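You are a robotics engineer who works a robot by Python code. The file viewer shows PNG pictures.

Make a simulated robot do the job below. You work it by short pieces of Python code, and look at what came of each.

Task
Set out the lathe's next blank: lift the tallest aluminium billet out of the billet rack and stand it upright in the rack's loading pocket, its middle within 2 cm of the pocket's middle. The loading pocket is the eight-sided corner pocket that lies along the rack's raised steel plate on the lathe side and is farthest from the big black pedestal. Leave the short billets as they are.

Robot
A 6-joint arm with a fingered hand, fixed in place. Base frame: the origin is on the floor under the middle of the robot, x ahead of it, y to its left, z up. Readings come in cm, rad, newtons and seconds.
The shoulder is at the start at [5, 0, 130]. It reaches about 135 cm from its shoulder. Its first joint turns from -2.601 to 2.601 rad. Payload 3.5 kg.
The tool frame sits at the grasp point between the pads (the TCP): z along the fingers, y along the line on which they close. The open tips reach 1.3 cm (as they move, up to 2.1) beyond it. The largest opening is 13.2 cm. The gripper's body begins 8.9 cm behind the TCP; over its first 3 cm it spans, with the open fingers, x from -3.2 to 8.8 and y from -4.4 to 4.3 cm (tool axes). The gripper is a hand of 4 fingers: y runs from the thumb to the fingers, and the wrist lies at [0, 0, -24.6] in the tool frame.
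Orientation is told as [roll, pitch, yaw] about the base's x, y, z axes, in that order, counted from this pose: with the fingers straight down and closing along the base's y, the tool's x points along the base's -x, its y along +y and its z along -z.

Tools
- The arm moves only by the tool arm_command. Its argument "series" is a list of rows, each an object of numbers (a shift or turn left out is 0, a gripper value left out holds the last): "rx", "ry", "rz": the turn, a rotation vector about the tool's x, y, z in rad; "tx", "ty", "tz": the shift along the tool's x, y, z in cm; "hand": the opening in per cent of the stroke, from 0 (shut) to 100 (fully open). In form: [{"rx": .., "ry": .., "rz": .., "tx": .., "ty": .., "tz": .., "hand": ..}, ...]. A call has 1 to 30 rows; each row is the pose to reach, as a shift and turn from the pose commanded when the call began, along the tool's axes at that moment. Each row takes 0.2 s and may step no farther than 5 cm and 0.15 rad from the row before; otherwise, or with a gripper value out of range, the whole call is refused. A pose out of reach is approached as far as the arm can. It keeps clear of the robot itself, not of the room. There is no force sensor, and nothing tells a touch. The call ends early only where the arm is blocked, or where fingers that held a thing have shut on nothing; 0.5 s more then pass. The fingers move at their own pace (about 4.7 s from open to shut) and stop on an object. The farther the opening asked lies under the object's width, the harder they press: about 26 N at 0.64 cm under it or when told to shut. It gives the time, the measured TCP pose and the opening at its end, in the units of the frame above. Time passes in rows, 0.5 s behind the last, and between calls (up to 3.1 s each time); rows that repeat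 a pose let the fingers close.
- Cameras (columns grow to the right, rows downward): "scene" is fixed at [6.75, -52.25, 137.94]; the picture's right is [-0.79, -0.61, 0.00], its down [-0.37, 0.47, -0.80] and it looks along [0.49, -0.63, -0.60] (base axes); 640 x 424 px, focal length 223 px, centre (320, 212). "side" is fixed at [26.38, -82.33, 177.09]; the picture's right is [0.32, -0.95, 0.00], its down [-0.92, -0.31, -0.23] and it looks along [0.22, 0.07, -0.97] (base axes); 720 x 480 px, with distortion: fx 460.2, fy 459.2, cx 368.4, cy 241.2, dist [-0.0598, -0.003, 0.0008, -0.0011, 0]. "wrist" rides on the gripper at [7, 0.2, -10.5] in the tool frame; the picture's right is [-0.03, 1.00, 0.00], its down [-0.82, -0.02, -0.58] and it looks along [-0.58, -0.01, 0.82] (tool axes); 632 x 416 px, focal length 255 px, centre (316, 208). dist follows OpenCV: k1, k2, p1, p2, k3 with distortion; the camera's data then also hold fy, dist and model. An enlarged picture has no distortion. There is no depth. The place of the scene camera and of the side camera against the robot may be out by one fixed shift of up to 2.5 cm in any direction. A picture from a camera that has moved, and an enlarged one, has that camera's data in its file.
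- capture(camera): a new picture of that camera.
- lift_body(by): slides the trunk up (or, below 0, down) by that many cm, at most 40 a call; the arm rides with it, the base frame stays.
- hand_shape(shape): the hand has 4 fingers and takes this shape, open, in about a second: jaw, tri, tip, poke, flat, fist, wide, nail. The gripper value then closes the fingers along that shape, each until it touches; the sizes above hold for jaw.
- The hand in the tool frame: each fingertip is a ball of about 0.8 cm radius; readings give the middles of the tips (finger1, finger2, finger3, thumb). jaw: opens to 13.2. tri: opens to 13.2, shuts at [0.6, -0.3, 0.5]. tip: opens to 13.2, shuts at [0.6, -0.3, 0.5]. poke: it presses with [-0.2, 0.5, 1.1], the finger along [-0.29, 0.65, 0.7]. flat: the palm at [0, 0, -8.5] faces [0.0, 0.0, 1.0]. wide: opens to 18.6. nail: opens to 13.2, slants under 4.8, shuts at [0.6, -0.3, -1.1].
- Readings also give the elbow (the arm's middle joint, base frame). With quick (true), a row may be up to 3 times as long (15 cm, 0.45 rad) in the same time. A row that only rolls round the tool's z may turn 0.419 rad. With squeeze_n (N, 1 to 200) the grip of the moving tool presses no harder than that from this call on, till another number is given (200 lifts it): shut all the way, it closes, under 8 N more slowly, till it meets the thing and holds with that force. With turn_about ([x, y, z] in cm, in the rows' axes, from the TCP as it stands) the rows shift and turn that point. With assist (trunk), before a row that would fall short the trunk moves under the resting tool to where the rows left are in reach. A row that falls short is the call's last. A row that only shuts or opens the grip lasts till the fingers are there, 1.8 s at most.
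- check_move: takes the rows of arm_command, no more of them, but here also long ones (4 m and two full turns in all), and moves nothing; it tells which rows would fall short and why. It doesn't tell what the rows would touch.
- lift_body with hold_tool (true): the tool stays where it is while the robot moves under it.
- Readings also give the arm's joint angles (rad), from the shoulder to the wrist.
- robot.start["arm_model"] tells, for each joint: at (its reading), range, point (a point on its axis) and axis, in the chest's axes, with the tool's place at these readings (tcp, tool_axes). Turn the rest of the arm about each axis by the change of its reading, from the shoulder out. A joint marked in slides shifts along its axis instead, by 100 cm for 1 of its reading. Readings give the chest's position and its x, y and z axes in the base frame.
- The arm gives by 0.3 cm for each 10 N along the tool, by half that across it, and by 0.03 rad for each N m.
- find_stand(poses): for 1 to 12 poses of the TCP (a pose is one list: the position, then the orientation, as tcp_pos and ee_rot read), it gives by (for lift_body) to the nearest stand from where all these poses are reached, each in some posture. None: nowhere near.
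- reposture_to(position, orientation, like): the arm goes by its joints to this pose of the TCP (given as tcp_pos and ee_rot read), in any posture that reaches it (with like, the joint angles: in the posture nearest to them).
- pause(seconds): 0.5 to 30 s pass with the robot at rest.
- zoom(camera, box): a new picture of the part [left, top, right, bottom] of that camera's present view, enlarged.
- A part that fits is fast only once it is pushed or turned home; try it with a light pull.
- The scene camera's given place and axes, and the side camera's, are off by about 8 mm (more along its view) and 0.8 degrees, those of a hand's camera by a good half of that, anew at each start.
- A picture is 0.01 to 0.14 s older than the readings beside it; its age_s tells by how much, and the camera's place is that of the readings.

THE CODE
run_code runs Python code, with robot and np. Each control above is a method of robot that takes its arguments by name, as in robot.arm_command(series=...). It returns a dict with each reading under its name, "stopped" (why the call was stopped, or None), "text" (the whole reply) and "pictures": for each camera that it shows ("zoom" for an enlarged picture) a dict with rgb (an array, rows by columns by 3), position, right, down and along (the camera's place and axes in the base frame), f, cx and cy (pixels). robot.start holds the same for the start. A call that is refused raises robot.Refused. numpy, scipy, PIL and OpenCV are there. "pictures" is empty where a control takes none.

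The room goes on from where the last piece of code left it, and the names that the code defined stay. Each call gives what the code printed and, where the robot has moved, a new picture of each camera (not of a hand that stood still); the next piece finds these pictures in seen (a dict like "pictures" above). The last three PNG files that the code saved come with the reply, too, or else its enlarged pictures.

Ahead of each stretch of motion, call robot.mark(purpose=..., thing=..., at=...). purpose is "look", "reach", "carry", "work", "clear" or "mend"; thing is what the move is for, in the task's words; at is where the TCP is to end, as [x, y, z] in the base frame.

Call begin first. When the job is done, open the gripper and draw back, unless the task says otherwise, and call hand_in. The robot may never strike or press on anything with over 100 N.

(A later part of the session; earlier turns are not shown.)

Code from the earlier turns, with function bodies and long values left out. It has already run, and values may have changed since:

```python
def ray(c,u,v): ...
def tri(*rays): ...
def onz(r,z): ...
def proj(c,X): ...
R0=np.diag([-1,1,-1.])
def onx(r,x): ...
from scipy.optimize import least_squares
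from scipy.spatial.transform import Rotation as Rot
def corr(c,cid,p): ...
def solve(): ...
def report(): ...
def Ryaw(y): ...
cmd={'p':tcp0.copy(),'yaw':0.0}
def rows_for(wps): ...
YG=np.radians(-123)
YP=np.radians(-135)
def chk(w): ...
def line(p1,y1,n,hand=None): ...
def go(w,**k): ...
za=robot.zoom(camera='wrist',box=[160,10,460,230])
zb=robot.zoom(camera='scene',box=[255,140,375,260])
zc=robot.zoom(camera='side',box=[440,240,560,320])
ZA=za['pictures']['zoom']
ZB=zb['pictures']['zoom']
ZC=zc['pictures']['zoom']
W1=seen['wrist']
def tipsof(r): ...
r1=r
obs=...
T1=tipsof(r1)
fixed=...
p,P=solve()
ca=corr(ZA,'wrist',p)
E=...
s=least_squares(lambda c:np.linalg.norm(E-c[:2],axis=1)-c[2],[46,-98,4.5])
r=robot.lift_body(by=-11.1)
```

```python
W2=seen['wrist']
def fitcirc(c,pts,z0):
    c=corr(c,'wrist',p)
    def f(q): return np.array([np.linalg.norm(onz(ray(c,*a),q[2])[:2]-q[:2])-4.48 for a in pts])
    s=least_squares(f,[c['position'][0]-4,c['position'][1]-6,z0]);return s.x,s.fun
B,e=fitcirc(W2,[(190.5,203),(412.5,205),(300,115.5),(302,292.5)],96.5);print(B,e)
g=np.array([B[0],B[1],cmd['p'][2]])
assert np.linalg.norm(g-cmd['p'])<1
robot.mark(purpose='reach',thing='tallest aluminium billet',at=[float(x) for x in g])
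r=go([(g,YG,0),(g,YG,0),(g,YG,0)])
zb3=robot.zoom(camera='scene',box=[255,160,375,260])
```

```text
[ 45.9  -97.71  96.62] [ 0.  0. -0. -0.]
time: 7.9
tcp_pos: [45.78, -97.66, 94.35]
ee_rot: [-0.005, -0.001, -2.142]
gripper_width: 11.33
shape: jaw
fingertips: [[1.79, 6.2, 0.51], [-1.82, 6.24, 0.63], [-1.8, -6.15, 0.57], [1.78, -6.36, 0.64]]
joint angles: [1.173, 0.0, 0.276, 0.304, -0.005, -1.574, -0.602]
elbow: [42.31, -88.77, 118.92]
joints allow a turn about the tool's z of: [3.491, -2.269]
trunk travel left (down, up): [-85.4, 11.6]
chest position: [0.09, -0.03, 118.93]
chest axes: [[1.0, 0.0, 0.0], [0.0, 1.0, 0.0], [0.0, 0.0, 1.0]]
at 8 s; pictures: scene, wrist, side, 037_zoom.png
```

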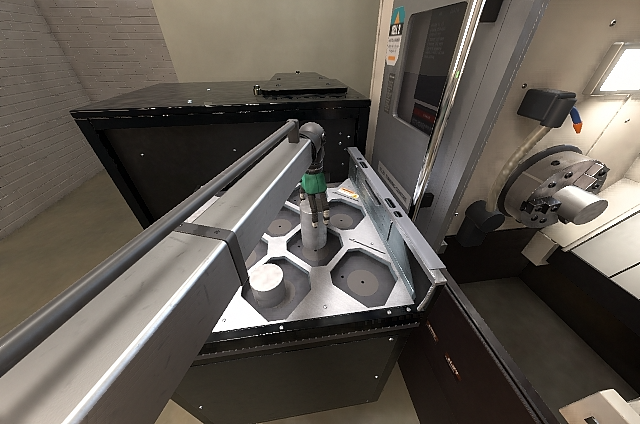

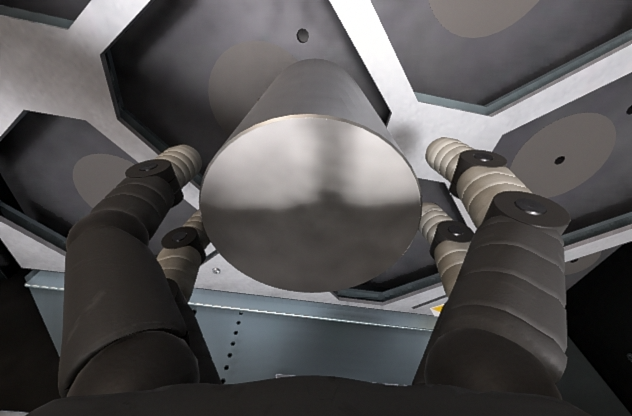

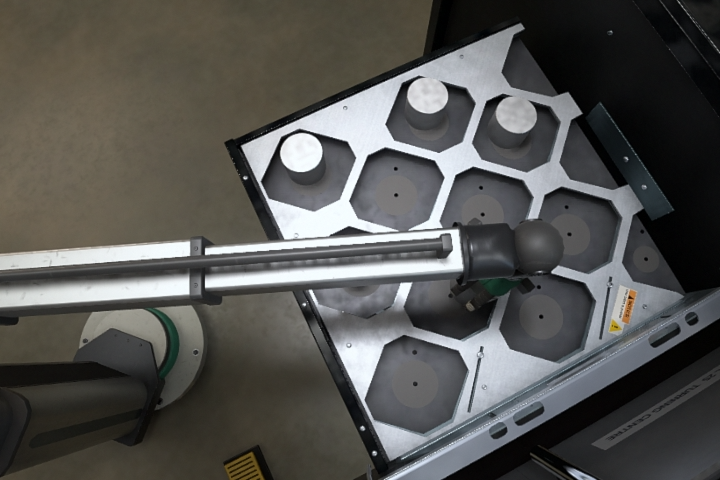

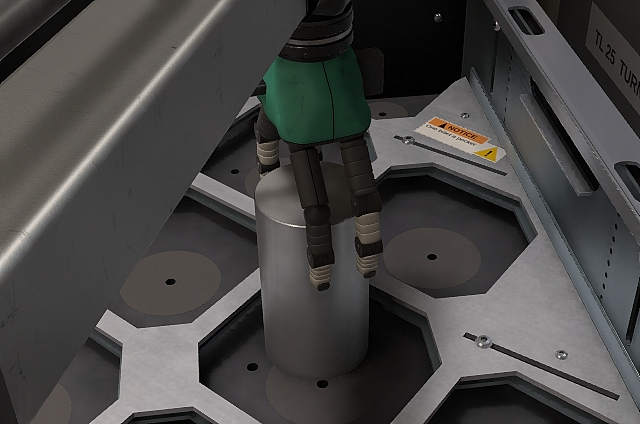

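```python
r=go([(g,YG,0)]*5)
zb3=robot.zoom(camera='scene',box=[255,160,375,260])
```

```text
time: 10.2
tcp_pos: [45.74, -97.66, 94.31]
ee_rot: [-0.005, -0.001, -2.142]
gripper_width: 7.48
shape: jaw
fingertips: [[1.89, 4.56, 0.5], [-1.85, 4.24, 0.49], [-1.82, -4.47, 0.44], [1.93, -4.85, 0.49]]
joint angles: [1.175, 0.0, 0.276, 0.304, -0.003, -1.573, -0.604]
elbow: [42.31, -88.77, 118.92]
joints allow a turn about the tool's z of: [3.491, -2.269]
trunk travel left (down, up): [-85.4, 11.6]
chest position: [0.1, -0.06, 118.93]
chest axes: [[1.0, 0.0, -0.0001], [0.0, 1.0, 0.0003], [0.0001, -0.0003, 1.0]]
at 10 s; pictures: scene, wrist, side, 040_zoom.png
```

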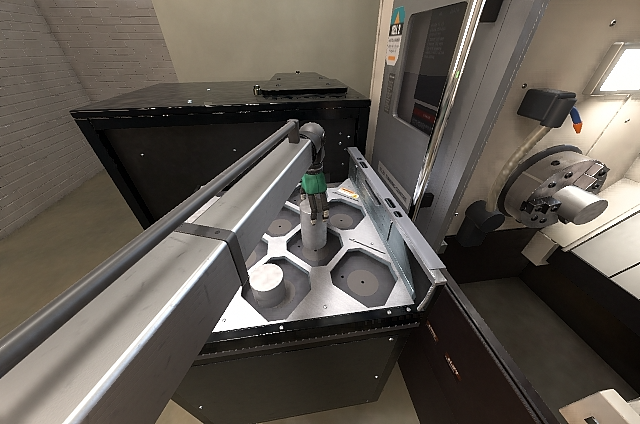

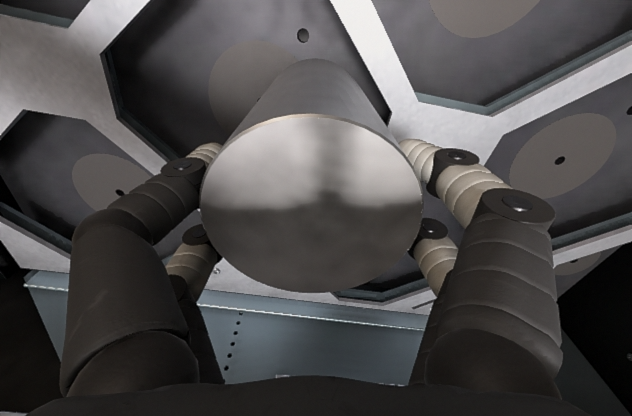

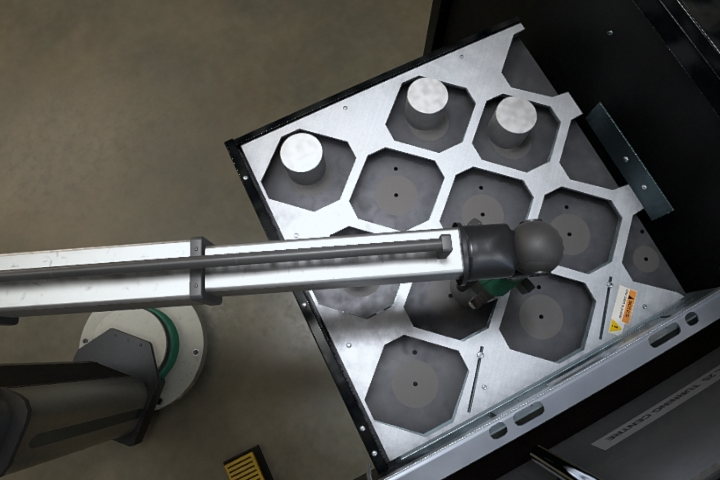

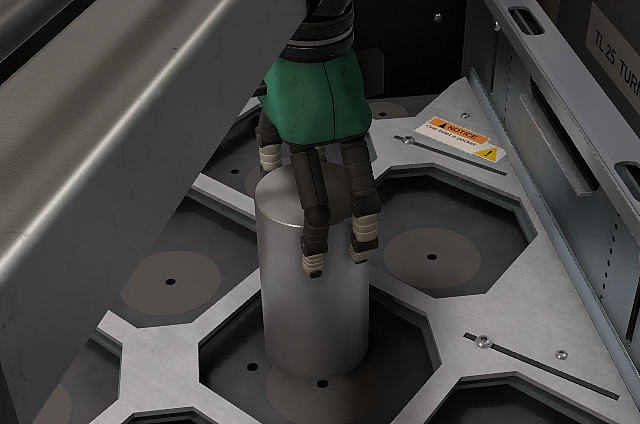

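```python
W3=seen['wrist'];rg=r
robot.mark(purpose='carry',thing='tallest aluminium billet',at=[23.3,-92.4,94.3])
r=robot.lift_body(by=7.5);print(r['text']);cmd['p'][2]+=7.5
zb4=robot.zoom(camera='scene',box=[255,160,375,260])
```

```text
time: 11.8
tcp_pos: [45.98, -97.82, 102.24]
ee_rot: [-0.005, -0.001, -2.142]
gripper_width: 7.48
shape: jaw
fingertips: [[1.89, 4.56, 0.5], [-1.75, 4.34, 0.54], [-1.82, -4.47, 0.44], [1.84, -4.64, 0.49]]
joint angles: [1.173, 0.0, 0.276, 0.304, -0.005, -1.573, -0.602]
elbow: [41.62, -88.28, 127.01]
trunk travel left (down, up): [-92.9, 4.1]
chest position: [0.22, -0.29, 127.29]
chest axes: [[1.0, 0.0, -0.001], [0.0, 1.0, 0.0022], [0.001, -0.0022, 1.0]]
at 12 s; pictures: scene, wrist, side, 043_zoom.png
```

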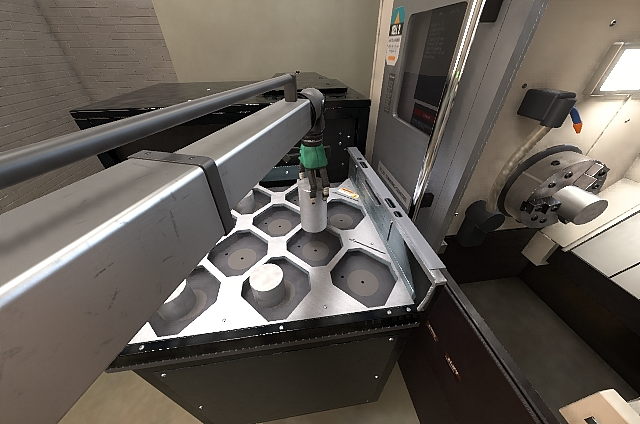

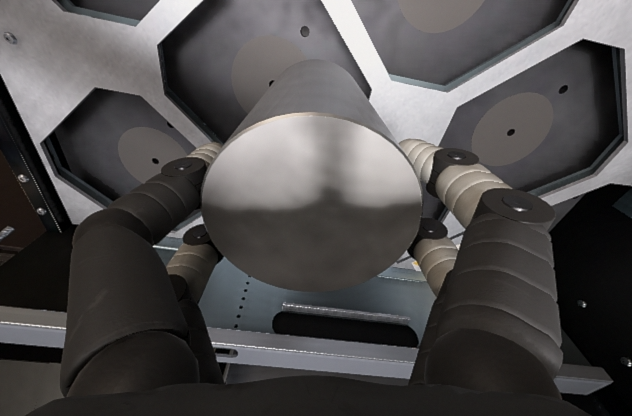

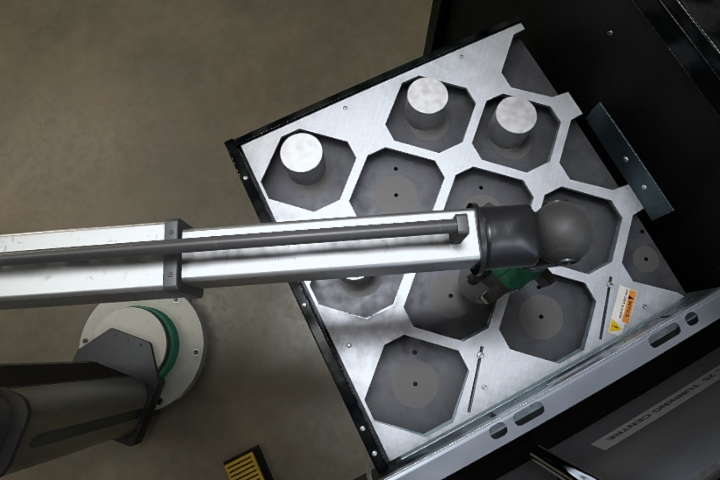

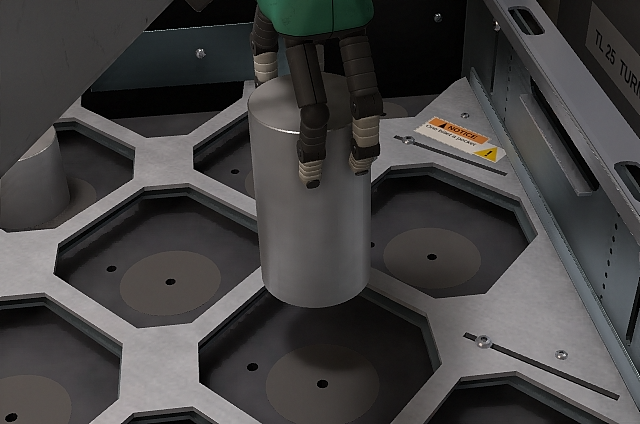

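```python
w=line([23.15,-92.45,cmd['p'][2]],YP,13)
c=robot.check_move(series=rows_for(w))['text'];print(c)
if c.startswith('every'):
    robot.mark(purpose='carry',thing='tallest aluminium billet',at=[23.15,-92.45,94.3])
    r=go(w)
    zb5=robot.zoom(camera='scene',box=[290,180,450,320])
```

```text
every row is in reach
fingertips at the last pose, as now bent (base frame): [[27.5, -94.4, 101.3], [24.9, -96.8, 101.3], [18.6, -90.5, 101.3], [21.1, -87.8, 101.3]]
time: 15.2
tcp_pos: [23.14, -92.58, 102.41]
ee_rot: [-0.003, -0.003, -2.353]
gripper_width: 7.48
shape: jaw
fingertips: [[1.89, 4.56, 0.5], [-1.75, 4.34, 0.54], [-1.82, -4.47, 0.44], [1.84, -4.64, 0.49]]
joint angles: [1.377, 0.0, 0.218, 0.244, -0.003, -1.571, -0.593]
elbow: [21.32, -82.53, 127.14]
joints allow a turn about the tool's z of: [3.491, -2.269]
trunk travel left (down, up): [-92.9, 4.1]
chest position: [0.02, -0.11, 127.24]
chest axes: [[1.0, 0.0, -0.0006], [0.0, 1.0, 0.0022], [0.0006, -0.0022, 1.0]]
at 15 s; pictures: scene, wrist, side, 047_zoom.png
```

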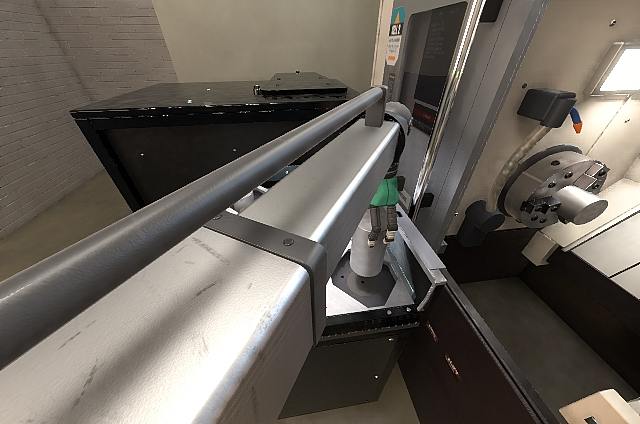

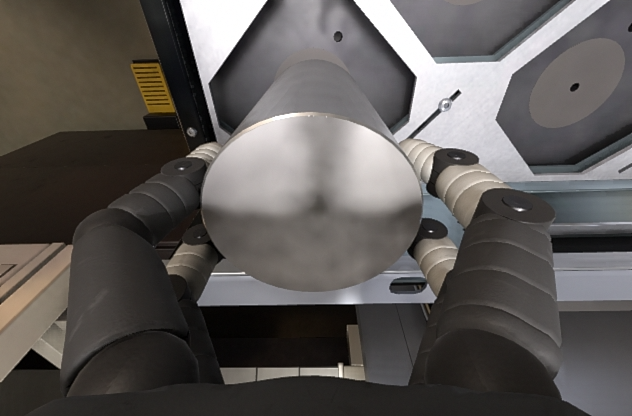

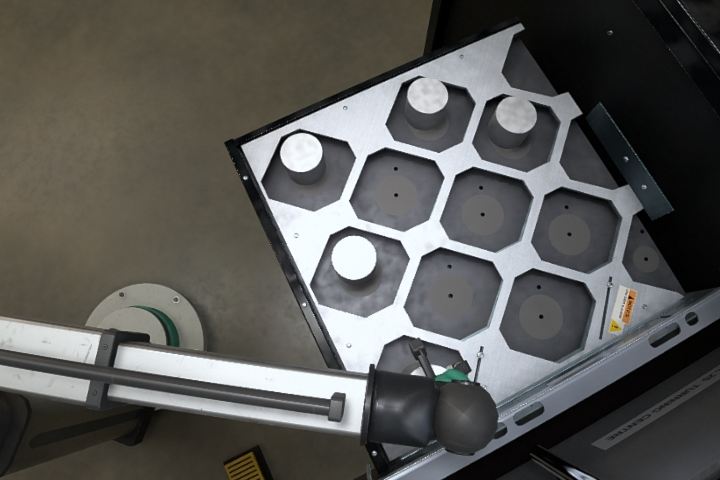

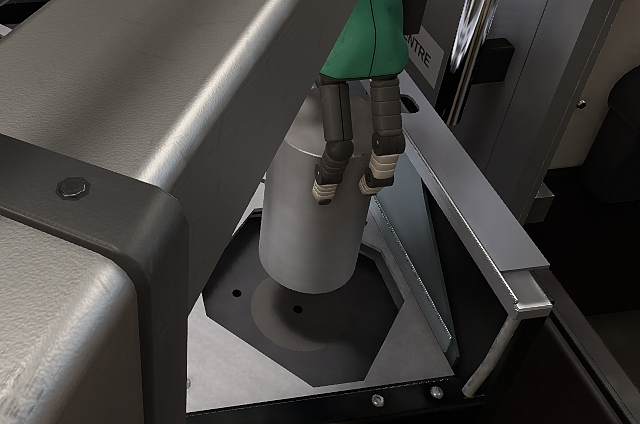

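```python
W5=seen['wrist'];r5=r
B5,e=fitcirc(W5,[(201.5,201),(422.5,203),(311,112.5),(312,290.5)],104.5);print('billet top',B5)
cw=corr(W5,'wrist',p)
for n,q in(('th',(338,36.5)),('nc',(575,87.5))): print(n,P[n],onz(ray(cw,*q),P[n][2]))
cs=corr(zb5['pictures']['zoom'],'scene',p)
pts=[(259.5,252),(270,278),(290,290),(311,294),(335,289),(351,276)]
s=least_squares(lambda q:[np.linalg.norm(onz(ray(cs,*a),q[0])[:2]-B5[:2])-4.48 for a in pts],[88.5]);print('foot z',s.x,s.fun)
for zz,rr,pts in((zb3,rg,[(263.5,335),(280,366),(316,378),(350,368),(366,345)]),(zb4,None,[(262,272),(280,299),(314,307),(350,298),(368,275)])):
    c=corr(zz['pictures']['zoom'],'scene',p);cc=np.array([46.0,-97.6]) if rr else np.array([46.2,-97.76])
    s=least_squares(lambda q:[np.linalg.norm(onz(ray(c,*a),q[0])[:2]-cc)-4.48 for a in pts],[85]);print('foot z earlier',s.x,s.fun)
```

```text
billet top [ 23.31 -92.64 104.53]
th [ 29.2  -90.38  80.71] [ 29.24 -90.37  80.71]
nc [  44.69 -113.62   80.73] [  44.78 -113.75   80.73]
foot z [88.74] [-0.01  0.18  0.08 -0.04 -0.18 -0.17]
foot z earlier [81.31] [ 0.37  0.06  0.16 -0.06 -0.32]
foot z earlier [88.83] [-0.06  0.01  0.03 -0.03 -0.17]
at 15 s; pictures: none, as the robot has not moved
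```

```python
robot.mark(purpose='carry',thing='tallest aluminium billet',at=[23.15,-92.45,94.3])
r=robot.lift_body(by=-7.7);print(r['text']);cmd['p'][2]-=7.7
zb6=robot.zoom(camera='scene',box=[290,180,450,320])
```

```text
time: 17.1
tcp_pos: [23.04, -92.54, 94.61]
ee_rot: [-0.003, -0.003, -2.353]
gripper_width: 7.48
shape: jaw
fingertips: [[1.89, 4.56, 0.5], [-1.75, 4.34, 0.54], [-1.82, -4.47, 0.44], [1.84, -4.64, 0.49]]
joint angles: [1.377, 0.0, 0.218, 0.244, -0.003, -1.571, -0.593]
elbow: [21.05, -82.65, 119.4]
trunk travel left (down, up): [-85.2, 11.8]
chest position: [0.0, -0.23, 119.36]
chest axes: [[1.0, 0.0, -0.0005], [0.0, 1.0, 0.0022], [0.0005, -0.0022, 1.0]]
at 17 s; pictures: scene, wrist, side, 050_zoom.png
```

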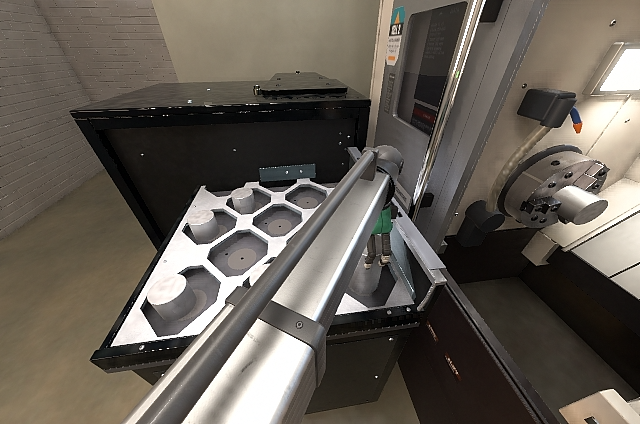

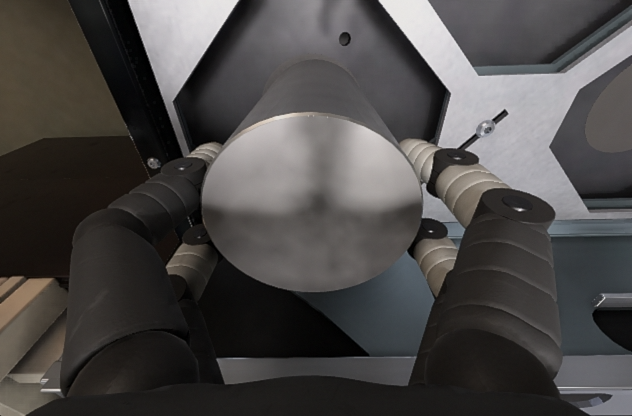

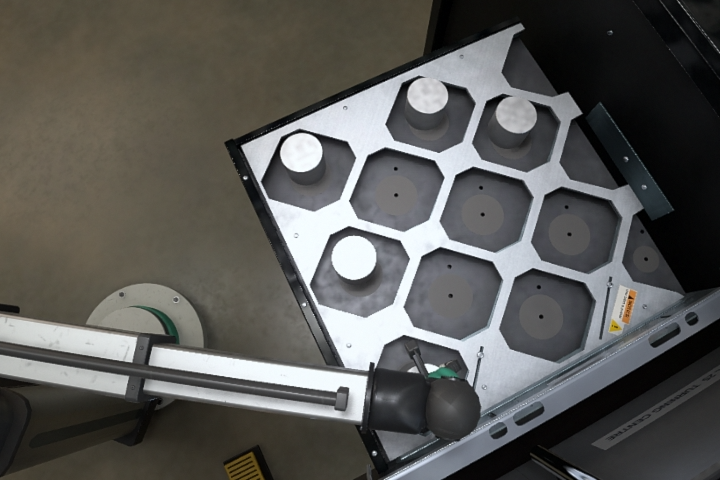

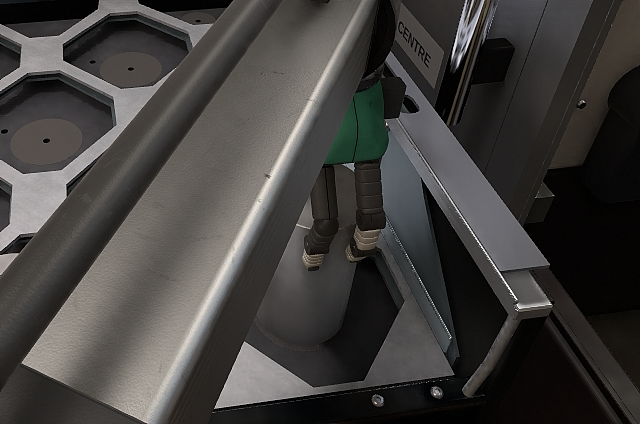

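```python
r=robot.lift_body(by=-0.4);print(r['text']);cmd['p'][2]-=0.4
```

```text
time: 18.1
tcp_pos: [23.18, -92.61, 94.33]
ee_rot: [-0.003, -0.003, -2.353]
gripper_width: 7.48
shape: jaw
fingertips: [[1.89, 4.56, 0.5], [-1.75, 4.34, 0.54], [-1.82, -4.47, 0.44], [1.84, -4.64, 0.49]]
joint angles: [1.377, 0.0, 0.218, 0.244, -0.003, -1.573, -0.593]
elbow: [21.38, -82.79, 118.99]
trunk travel left (down, up): [-84.8, 12.2]
chest position: [0.07, -0.04, 119.13]
chest axes: [[1.0, 0.0, -0.0001], [0.0, 1.0, 0.0008], [0.0001, -0.0008, 1.0]]
at 18 s; pictures: scene, wrist, side
```

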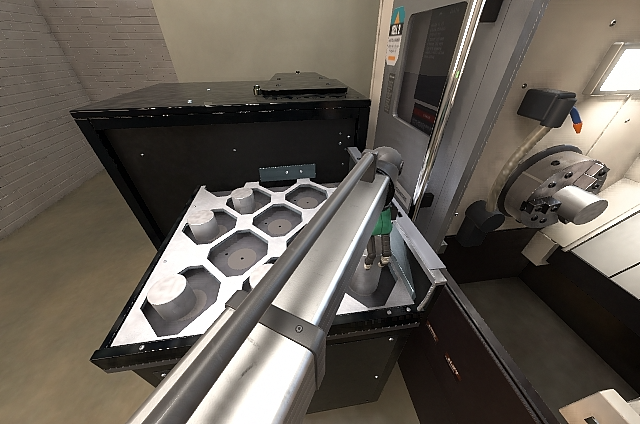

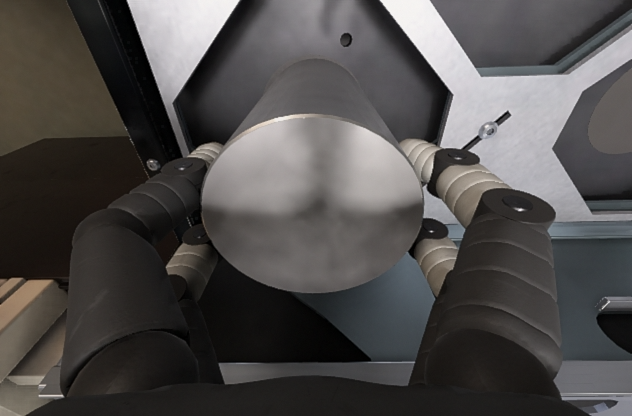

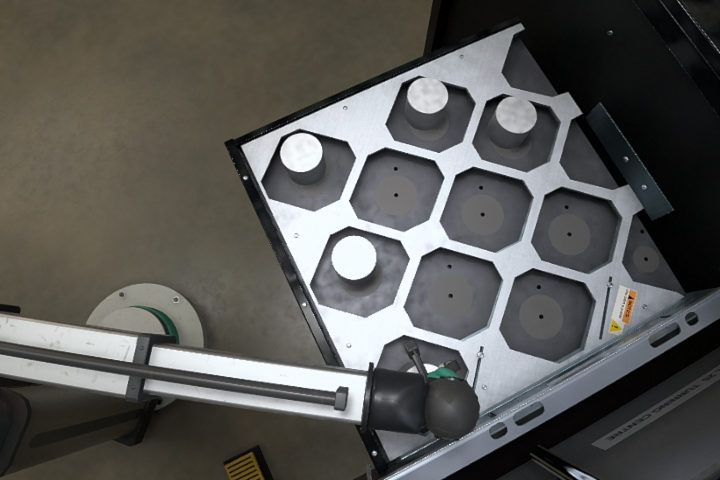

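```python
robot.mark(purpose='clear',thing='tallest aluminium billet',at=[23.15,-92.45,105.3])
r=robot.arm_command(series=[{'hand':100}]);print(r['text'])
if r['gripper_width']<11.0:
    r=robot.arm_command(series=[{'hand':100}]*3);print(r['text'])
if r['gripper_width']>=11.0:
    r=robot.lift_body(by=11.5);print(r['text']);cmd['p'][2]+=11.5
```

```text
time: 19.9
tcp_pos: [23.2, -92.46, 93.71]
ee_rot: [-0.001, -0.001, -2.353]
gripper_width: 13.09
shape: jaw
fingertips: [[1.79, 7.46, 0.56], [-1.76, 7.42, 0.53], [-1.78, -7.37, 0.5], [1.88, -7.48, 0.53]]
joint angles: [1.377, 0.0, 0.218, 0.244, -0.002, -1.573, -0.593]
elbow: [21.21, -82.93, 118.32]
joints allow a turn about the tool's z of: [3.491, -2.269]
trunk travel left (down, up): [-84.8, 12.2]
chest position: [0.11, 0.06, 118.35]
chest axes: [[1.0, 0.0, 0.0], [0.0, 1.0, 0.0], [0.0, 0.0, 1.0]]
time: 21.5
tcp_pos: [23.05, -92.37, 105.3]
ee_rot: [-0.001, -0.001, -2.353]
gripper_width: 13.1
shape: jaw
fingertips: [[1.79, 7.46, 0.56], [-1.76, 7.42, 0.53], [-1.78, -7.37, 0.5], [1.88, -7.48, 0.53]]
joint angles: [1.377, 0.0, 0.218, 0.244, -0.002, -1.573, -0.593]
elbow: [21.07, -82.69, 129.87]
trunk travel left (down, up): [-96.3, 0.7]
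chest position: [-0.09, -0.02, 129.93]
chest axes: [[1.0, 0.0, 0.0001], [0.0, 1.0, -0.0001], [-0.0001, 0.0001, 1.0]]
at 21 s; pictures: scene, wrist, side
```

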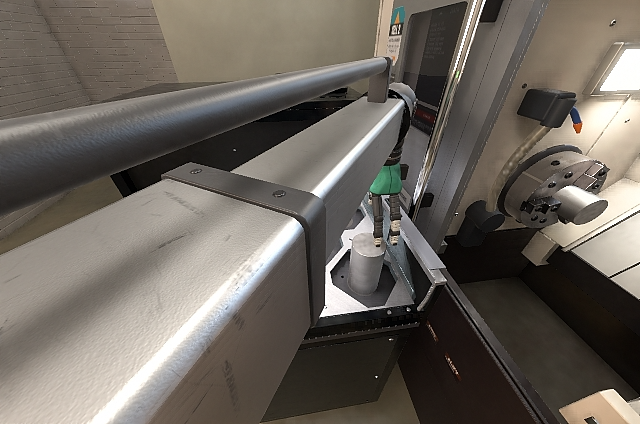

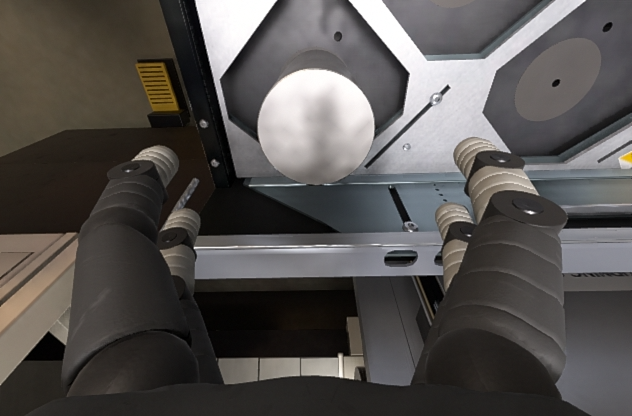

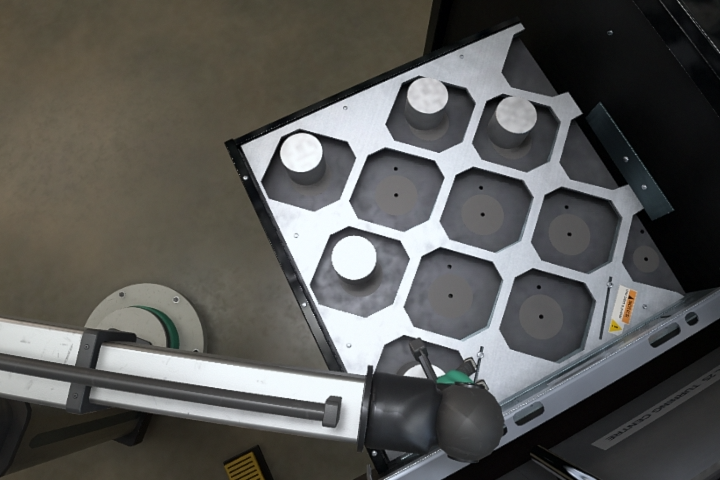

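```python
w=line([18.9,-70.7,cmd['p'][2]],YP,8,100)
c=robot.check_move(series=rows_for(w))['text'];print(c)
if c.startswith('every'):
    robot.mark(purpose='clear',thing='tallest aluminium billet',at=[18.9,-70.7,105.3])
    r=go(w)
zf1=robot.zoom(camera='side',box=[330,320,510,440])
cf=corr(zf1['pictures']['zoom'],'side',p)
print('expected top centre px',proj(cf,[23.28,-92.38,96.65]),'px per cm',cf['f']/80)
```

```text
every row is in reach
fingertips at the last pose, as now bent (base frame): [[25.3, -74.7, 104.7], [22.8, -77.2, 104.7], [12.3, -66.7, 104.7], [15.0, -64.1, 104.7]]
time: 23.5
tcp_pos: [18.84, -70.76, 105.16]
ee_rot: [-0.001, -0.003, -2.353]
gripper_width: 13.1
shape: jaw
fingertips: [[1.79, 7.46, 0.56], [-1.76, 7.42, 0.53], [-1.78, -7.37, 0.5], [1.88, -7.48, 0.53]]
joint angles: [1.377, 0.0, 0.108, 0.133, -0.002, -1.571, -0.593]
elbow: [17.0, -60.87, 129.69]
joints allow a turn about the tool's z of: [3.491, -2.269]
trunk travel left (down, up): [-96.3, 0.7]
chest position: [0.06, 0.08, 129.86]
chest axes: [[1.0, 0.0, 0.0], [0.0, 1.0, 0.0], [0.0, 0.0, 1.0]]
expected top centre px [372.19 278.9 ] px per cm 22.44125
at 23 s; pictures: scene, wrist, side, 059_zoom.png
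```

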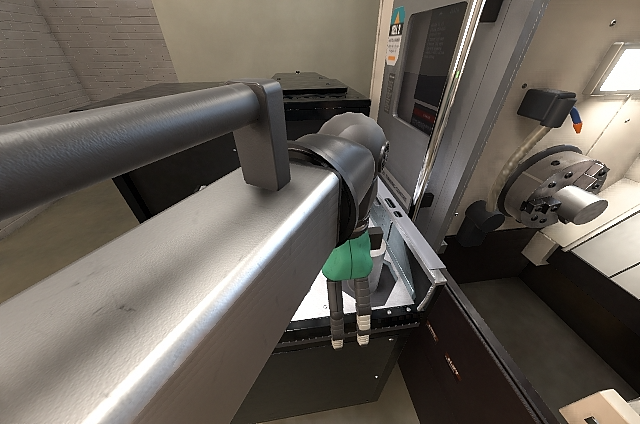

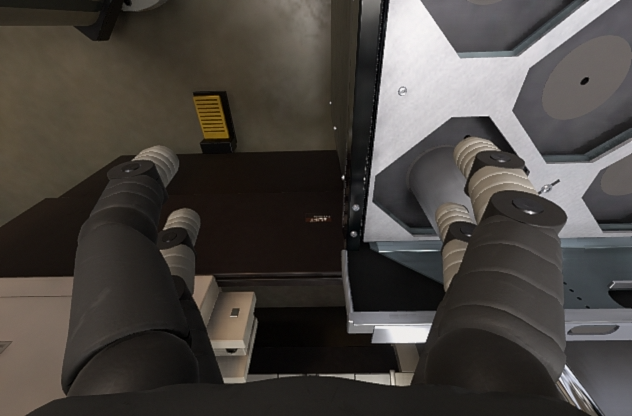

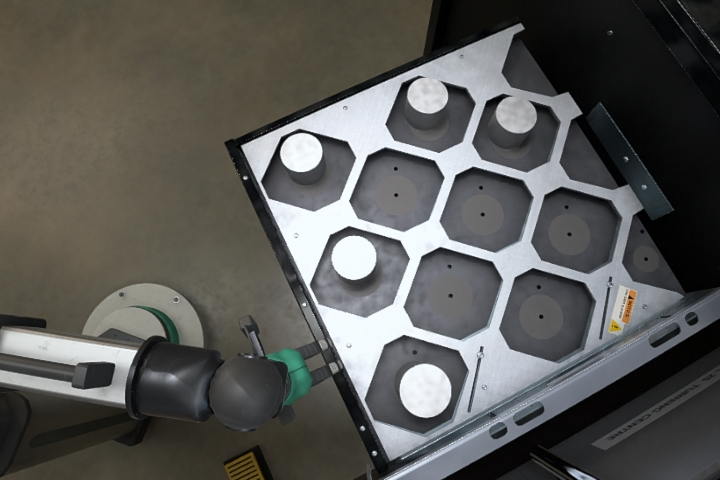

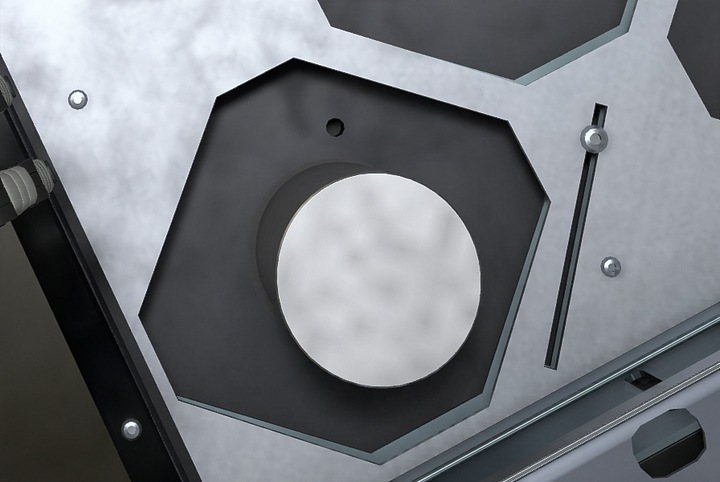

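Request:
hand_in()

```text
Handed in.
```

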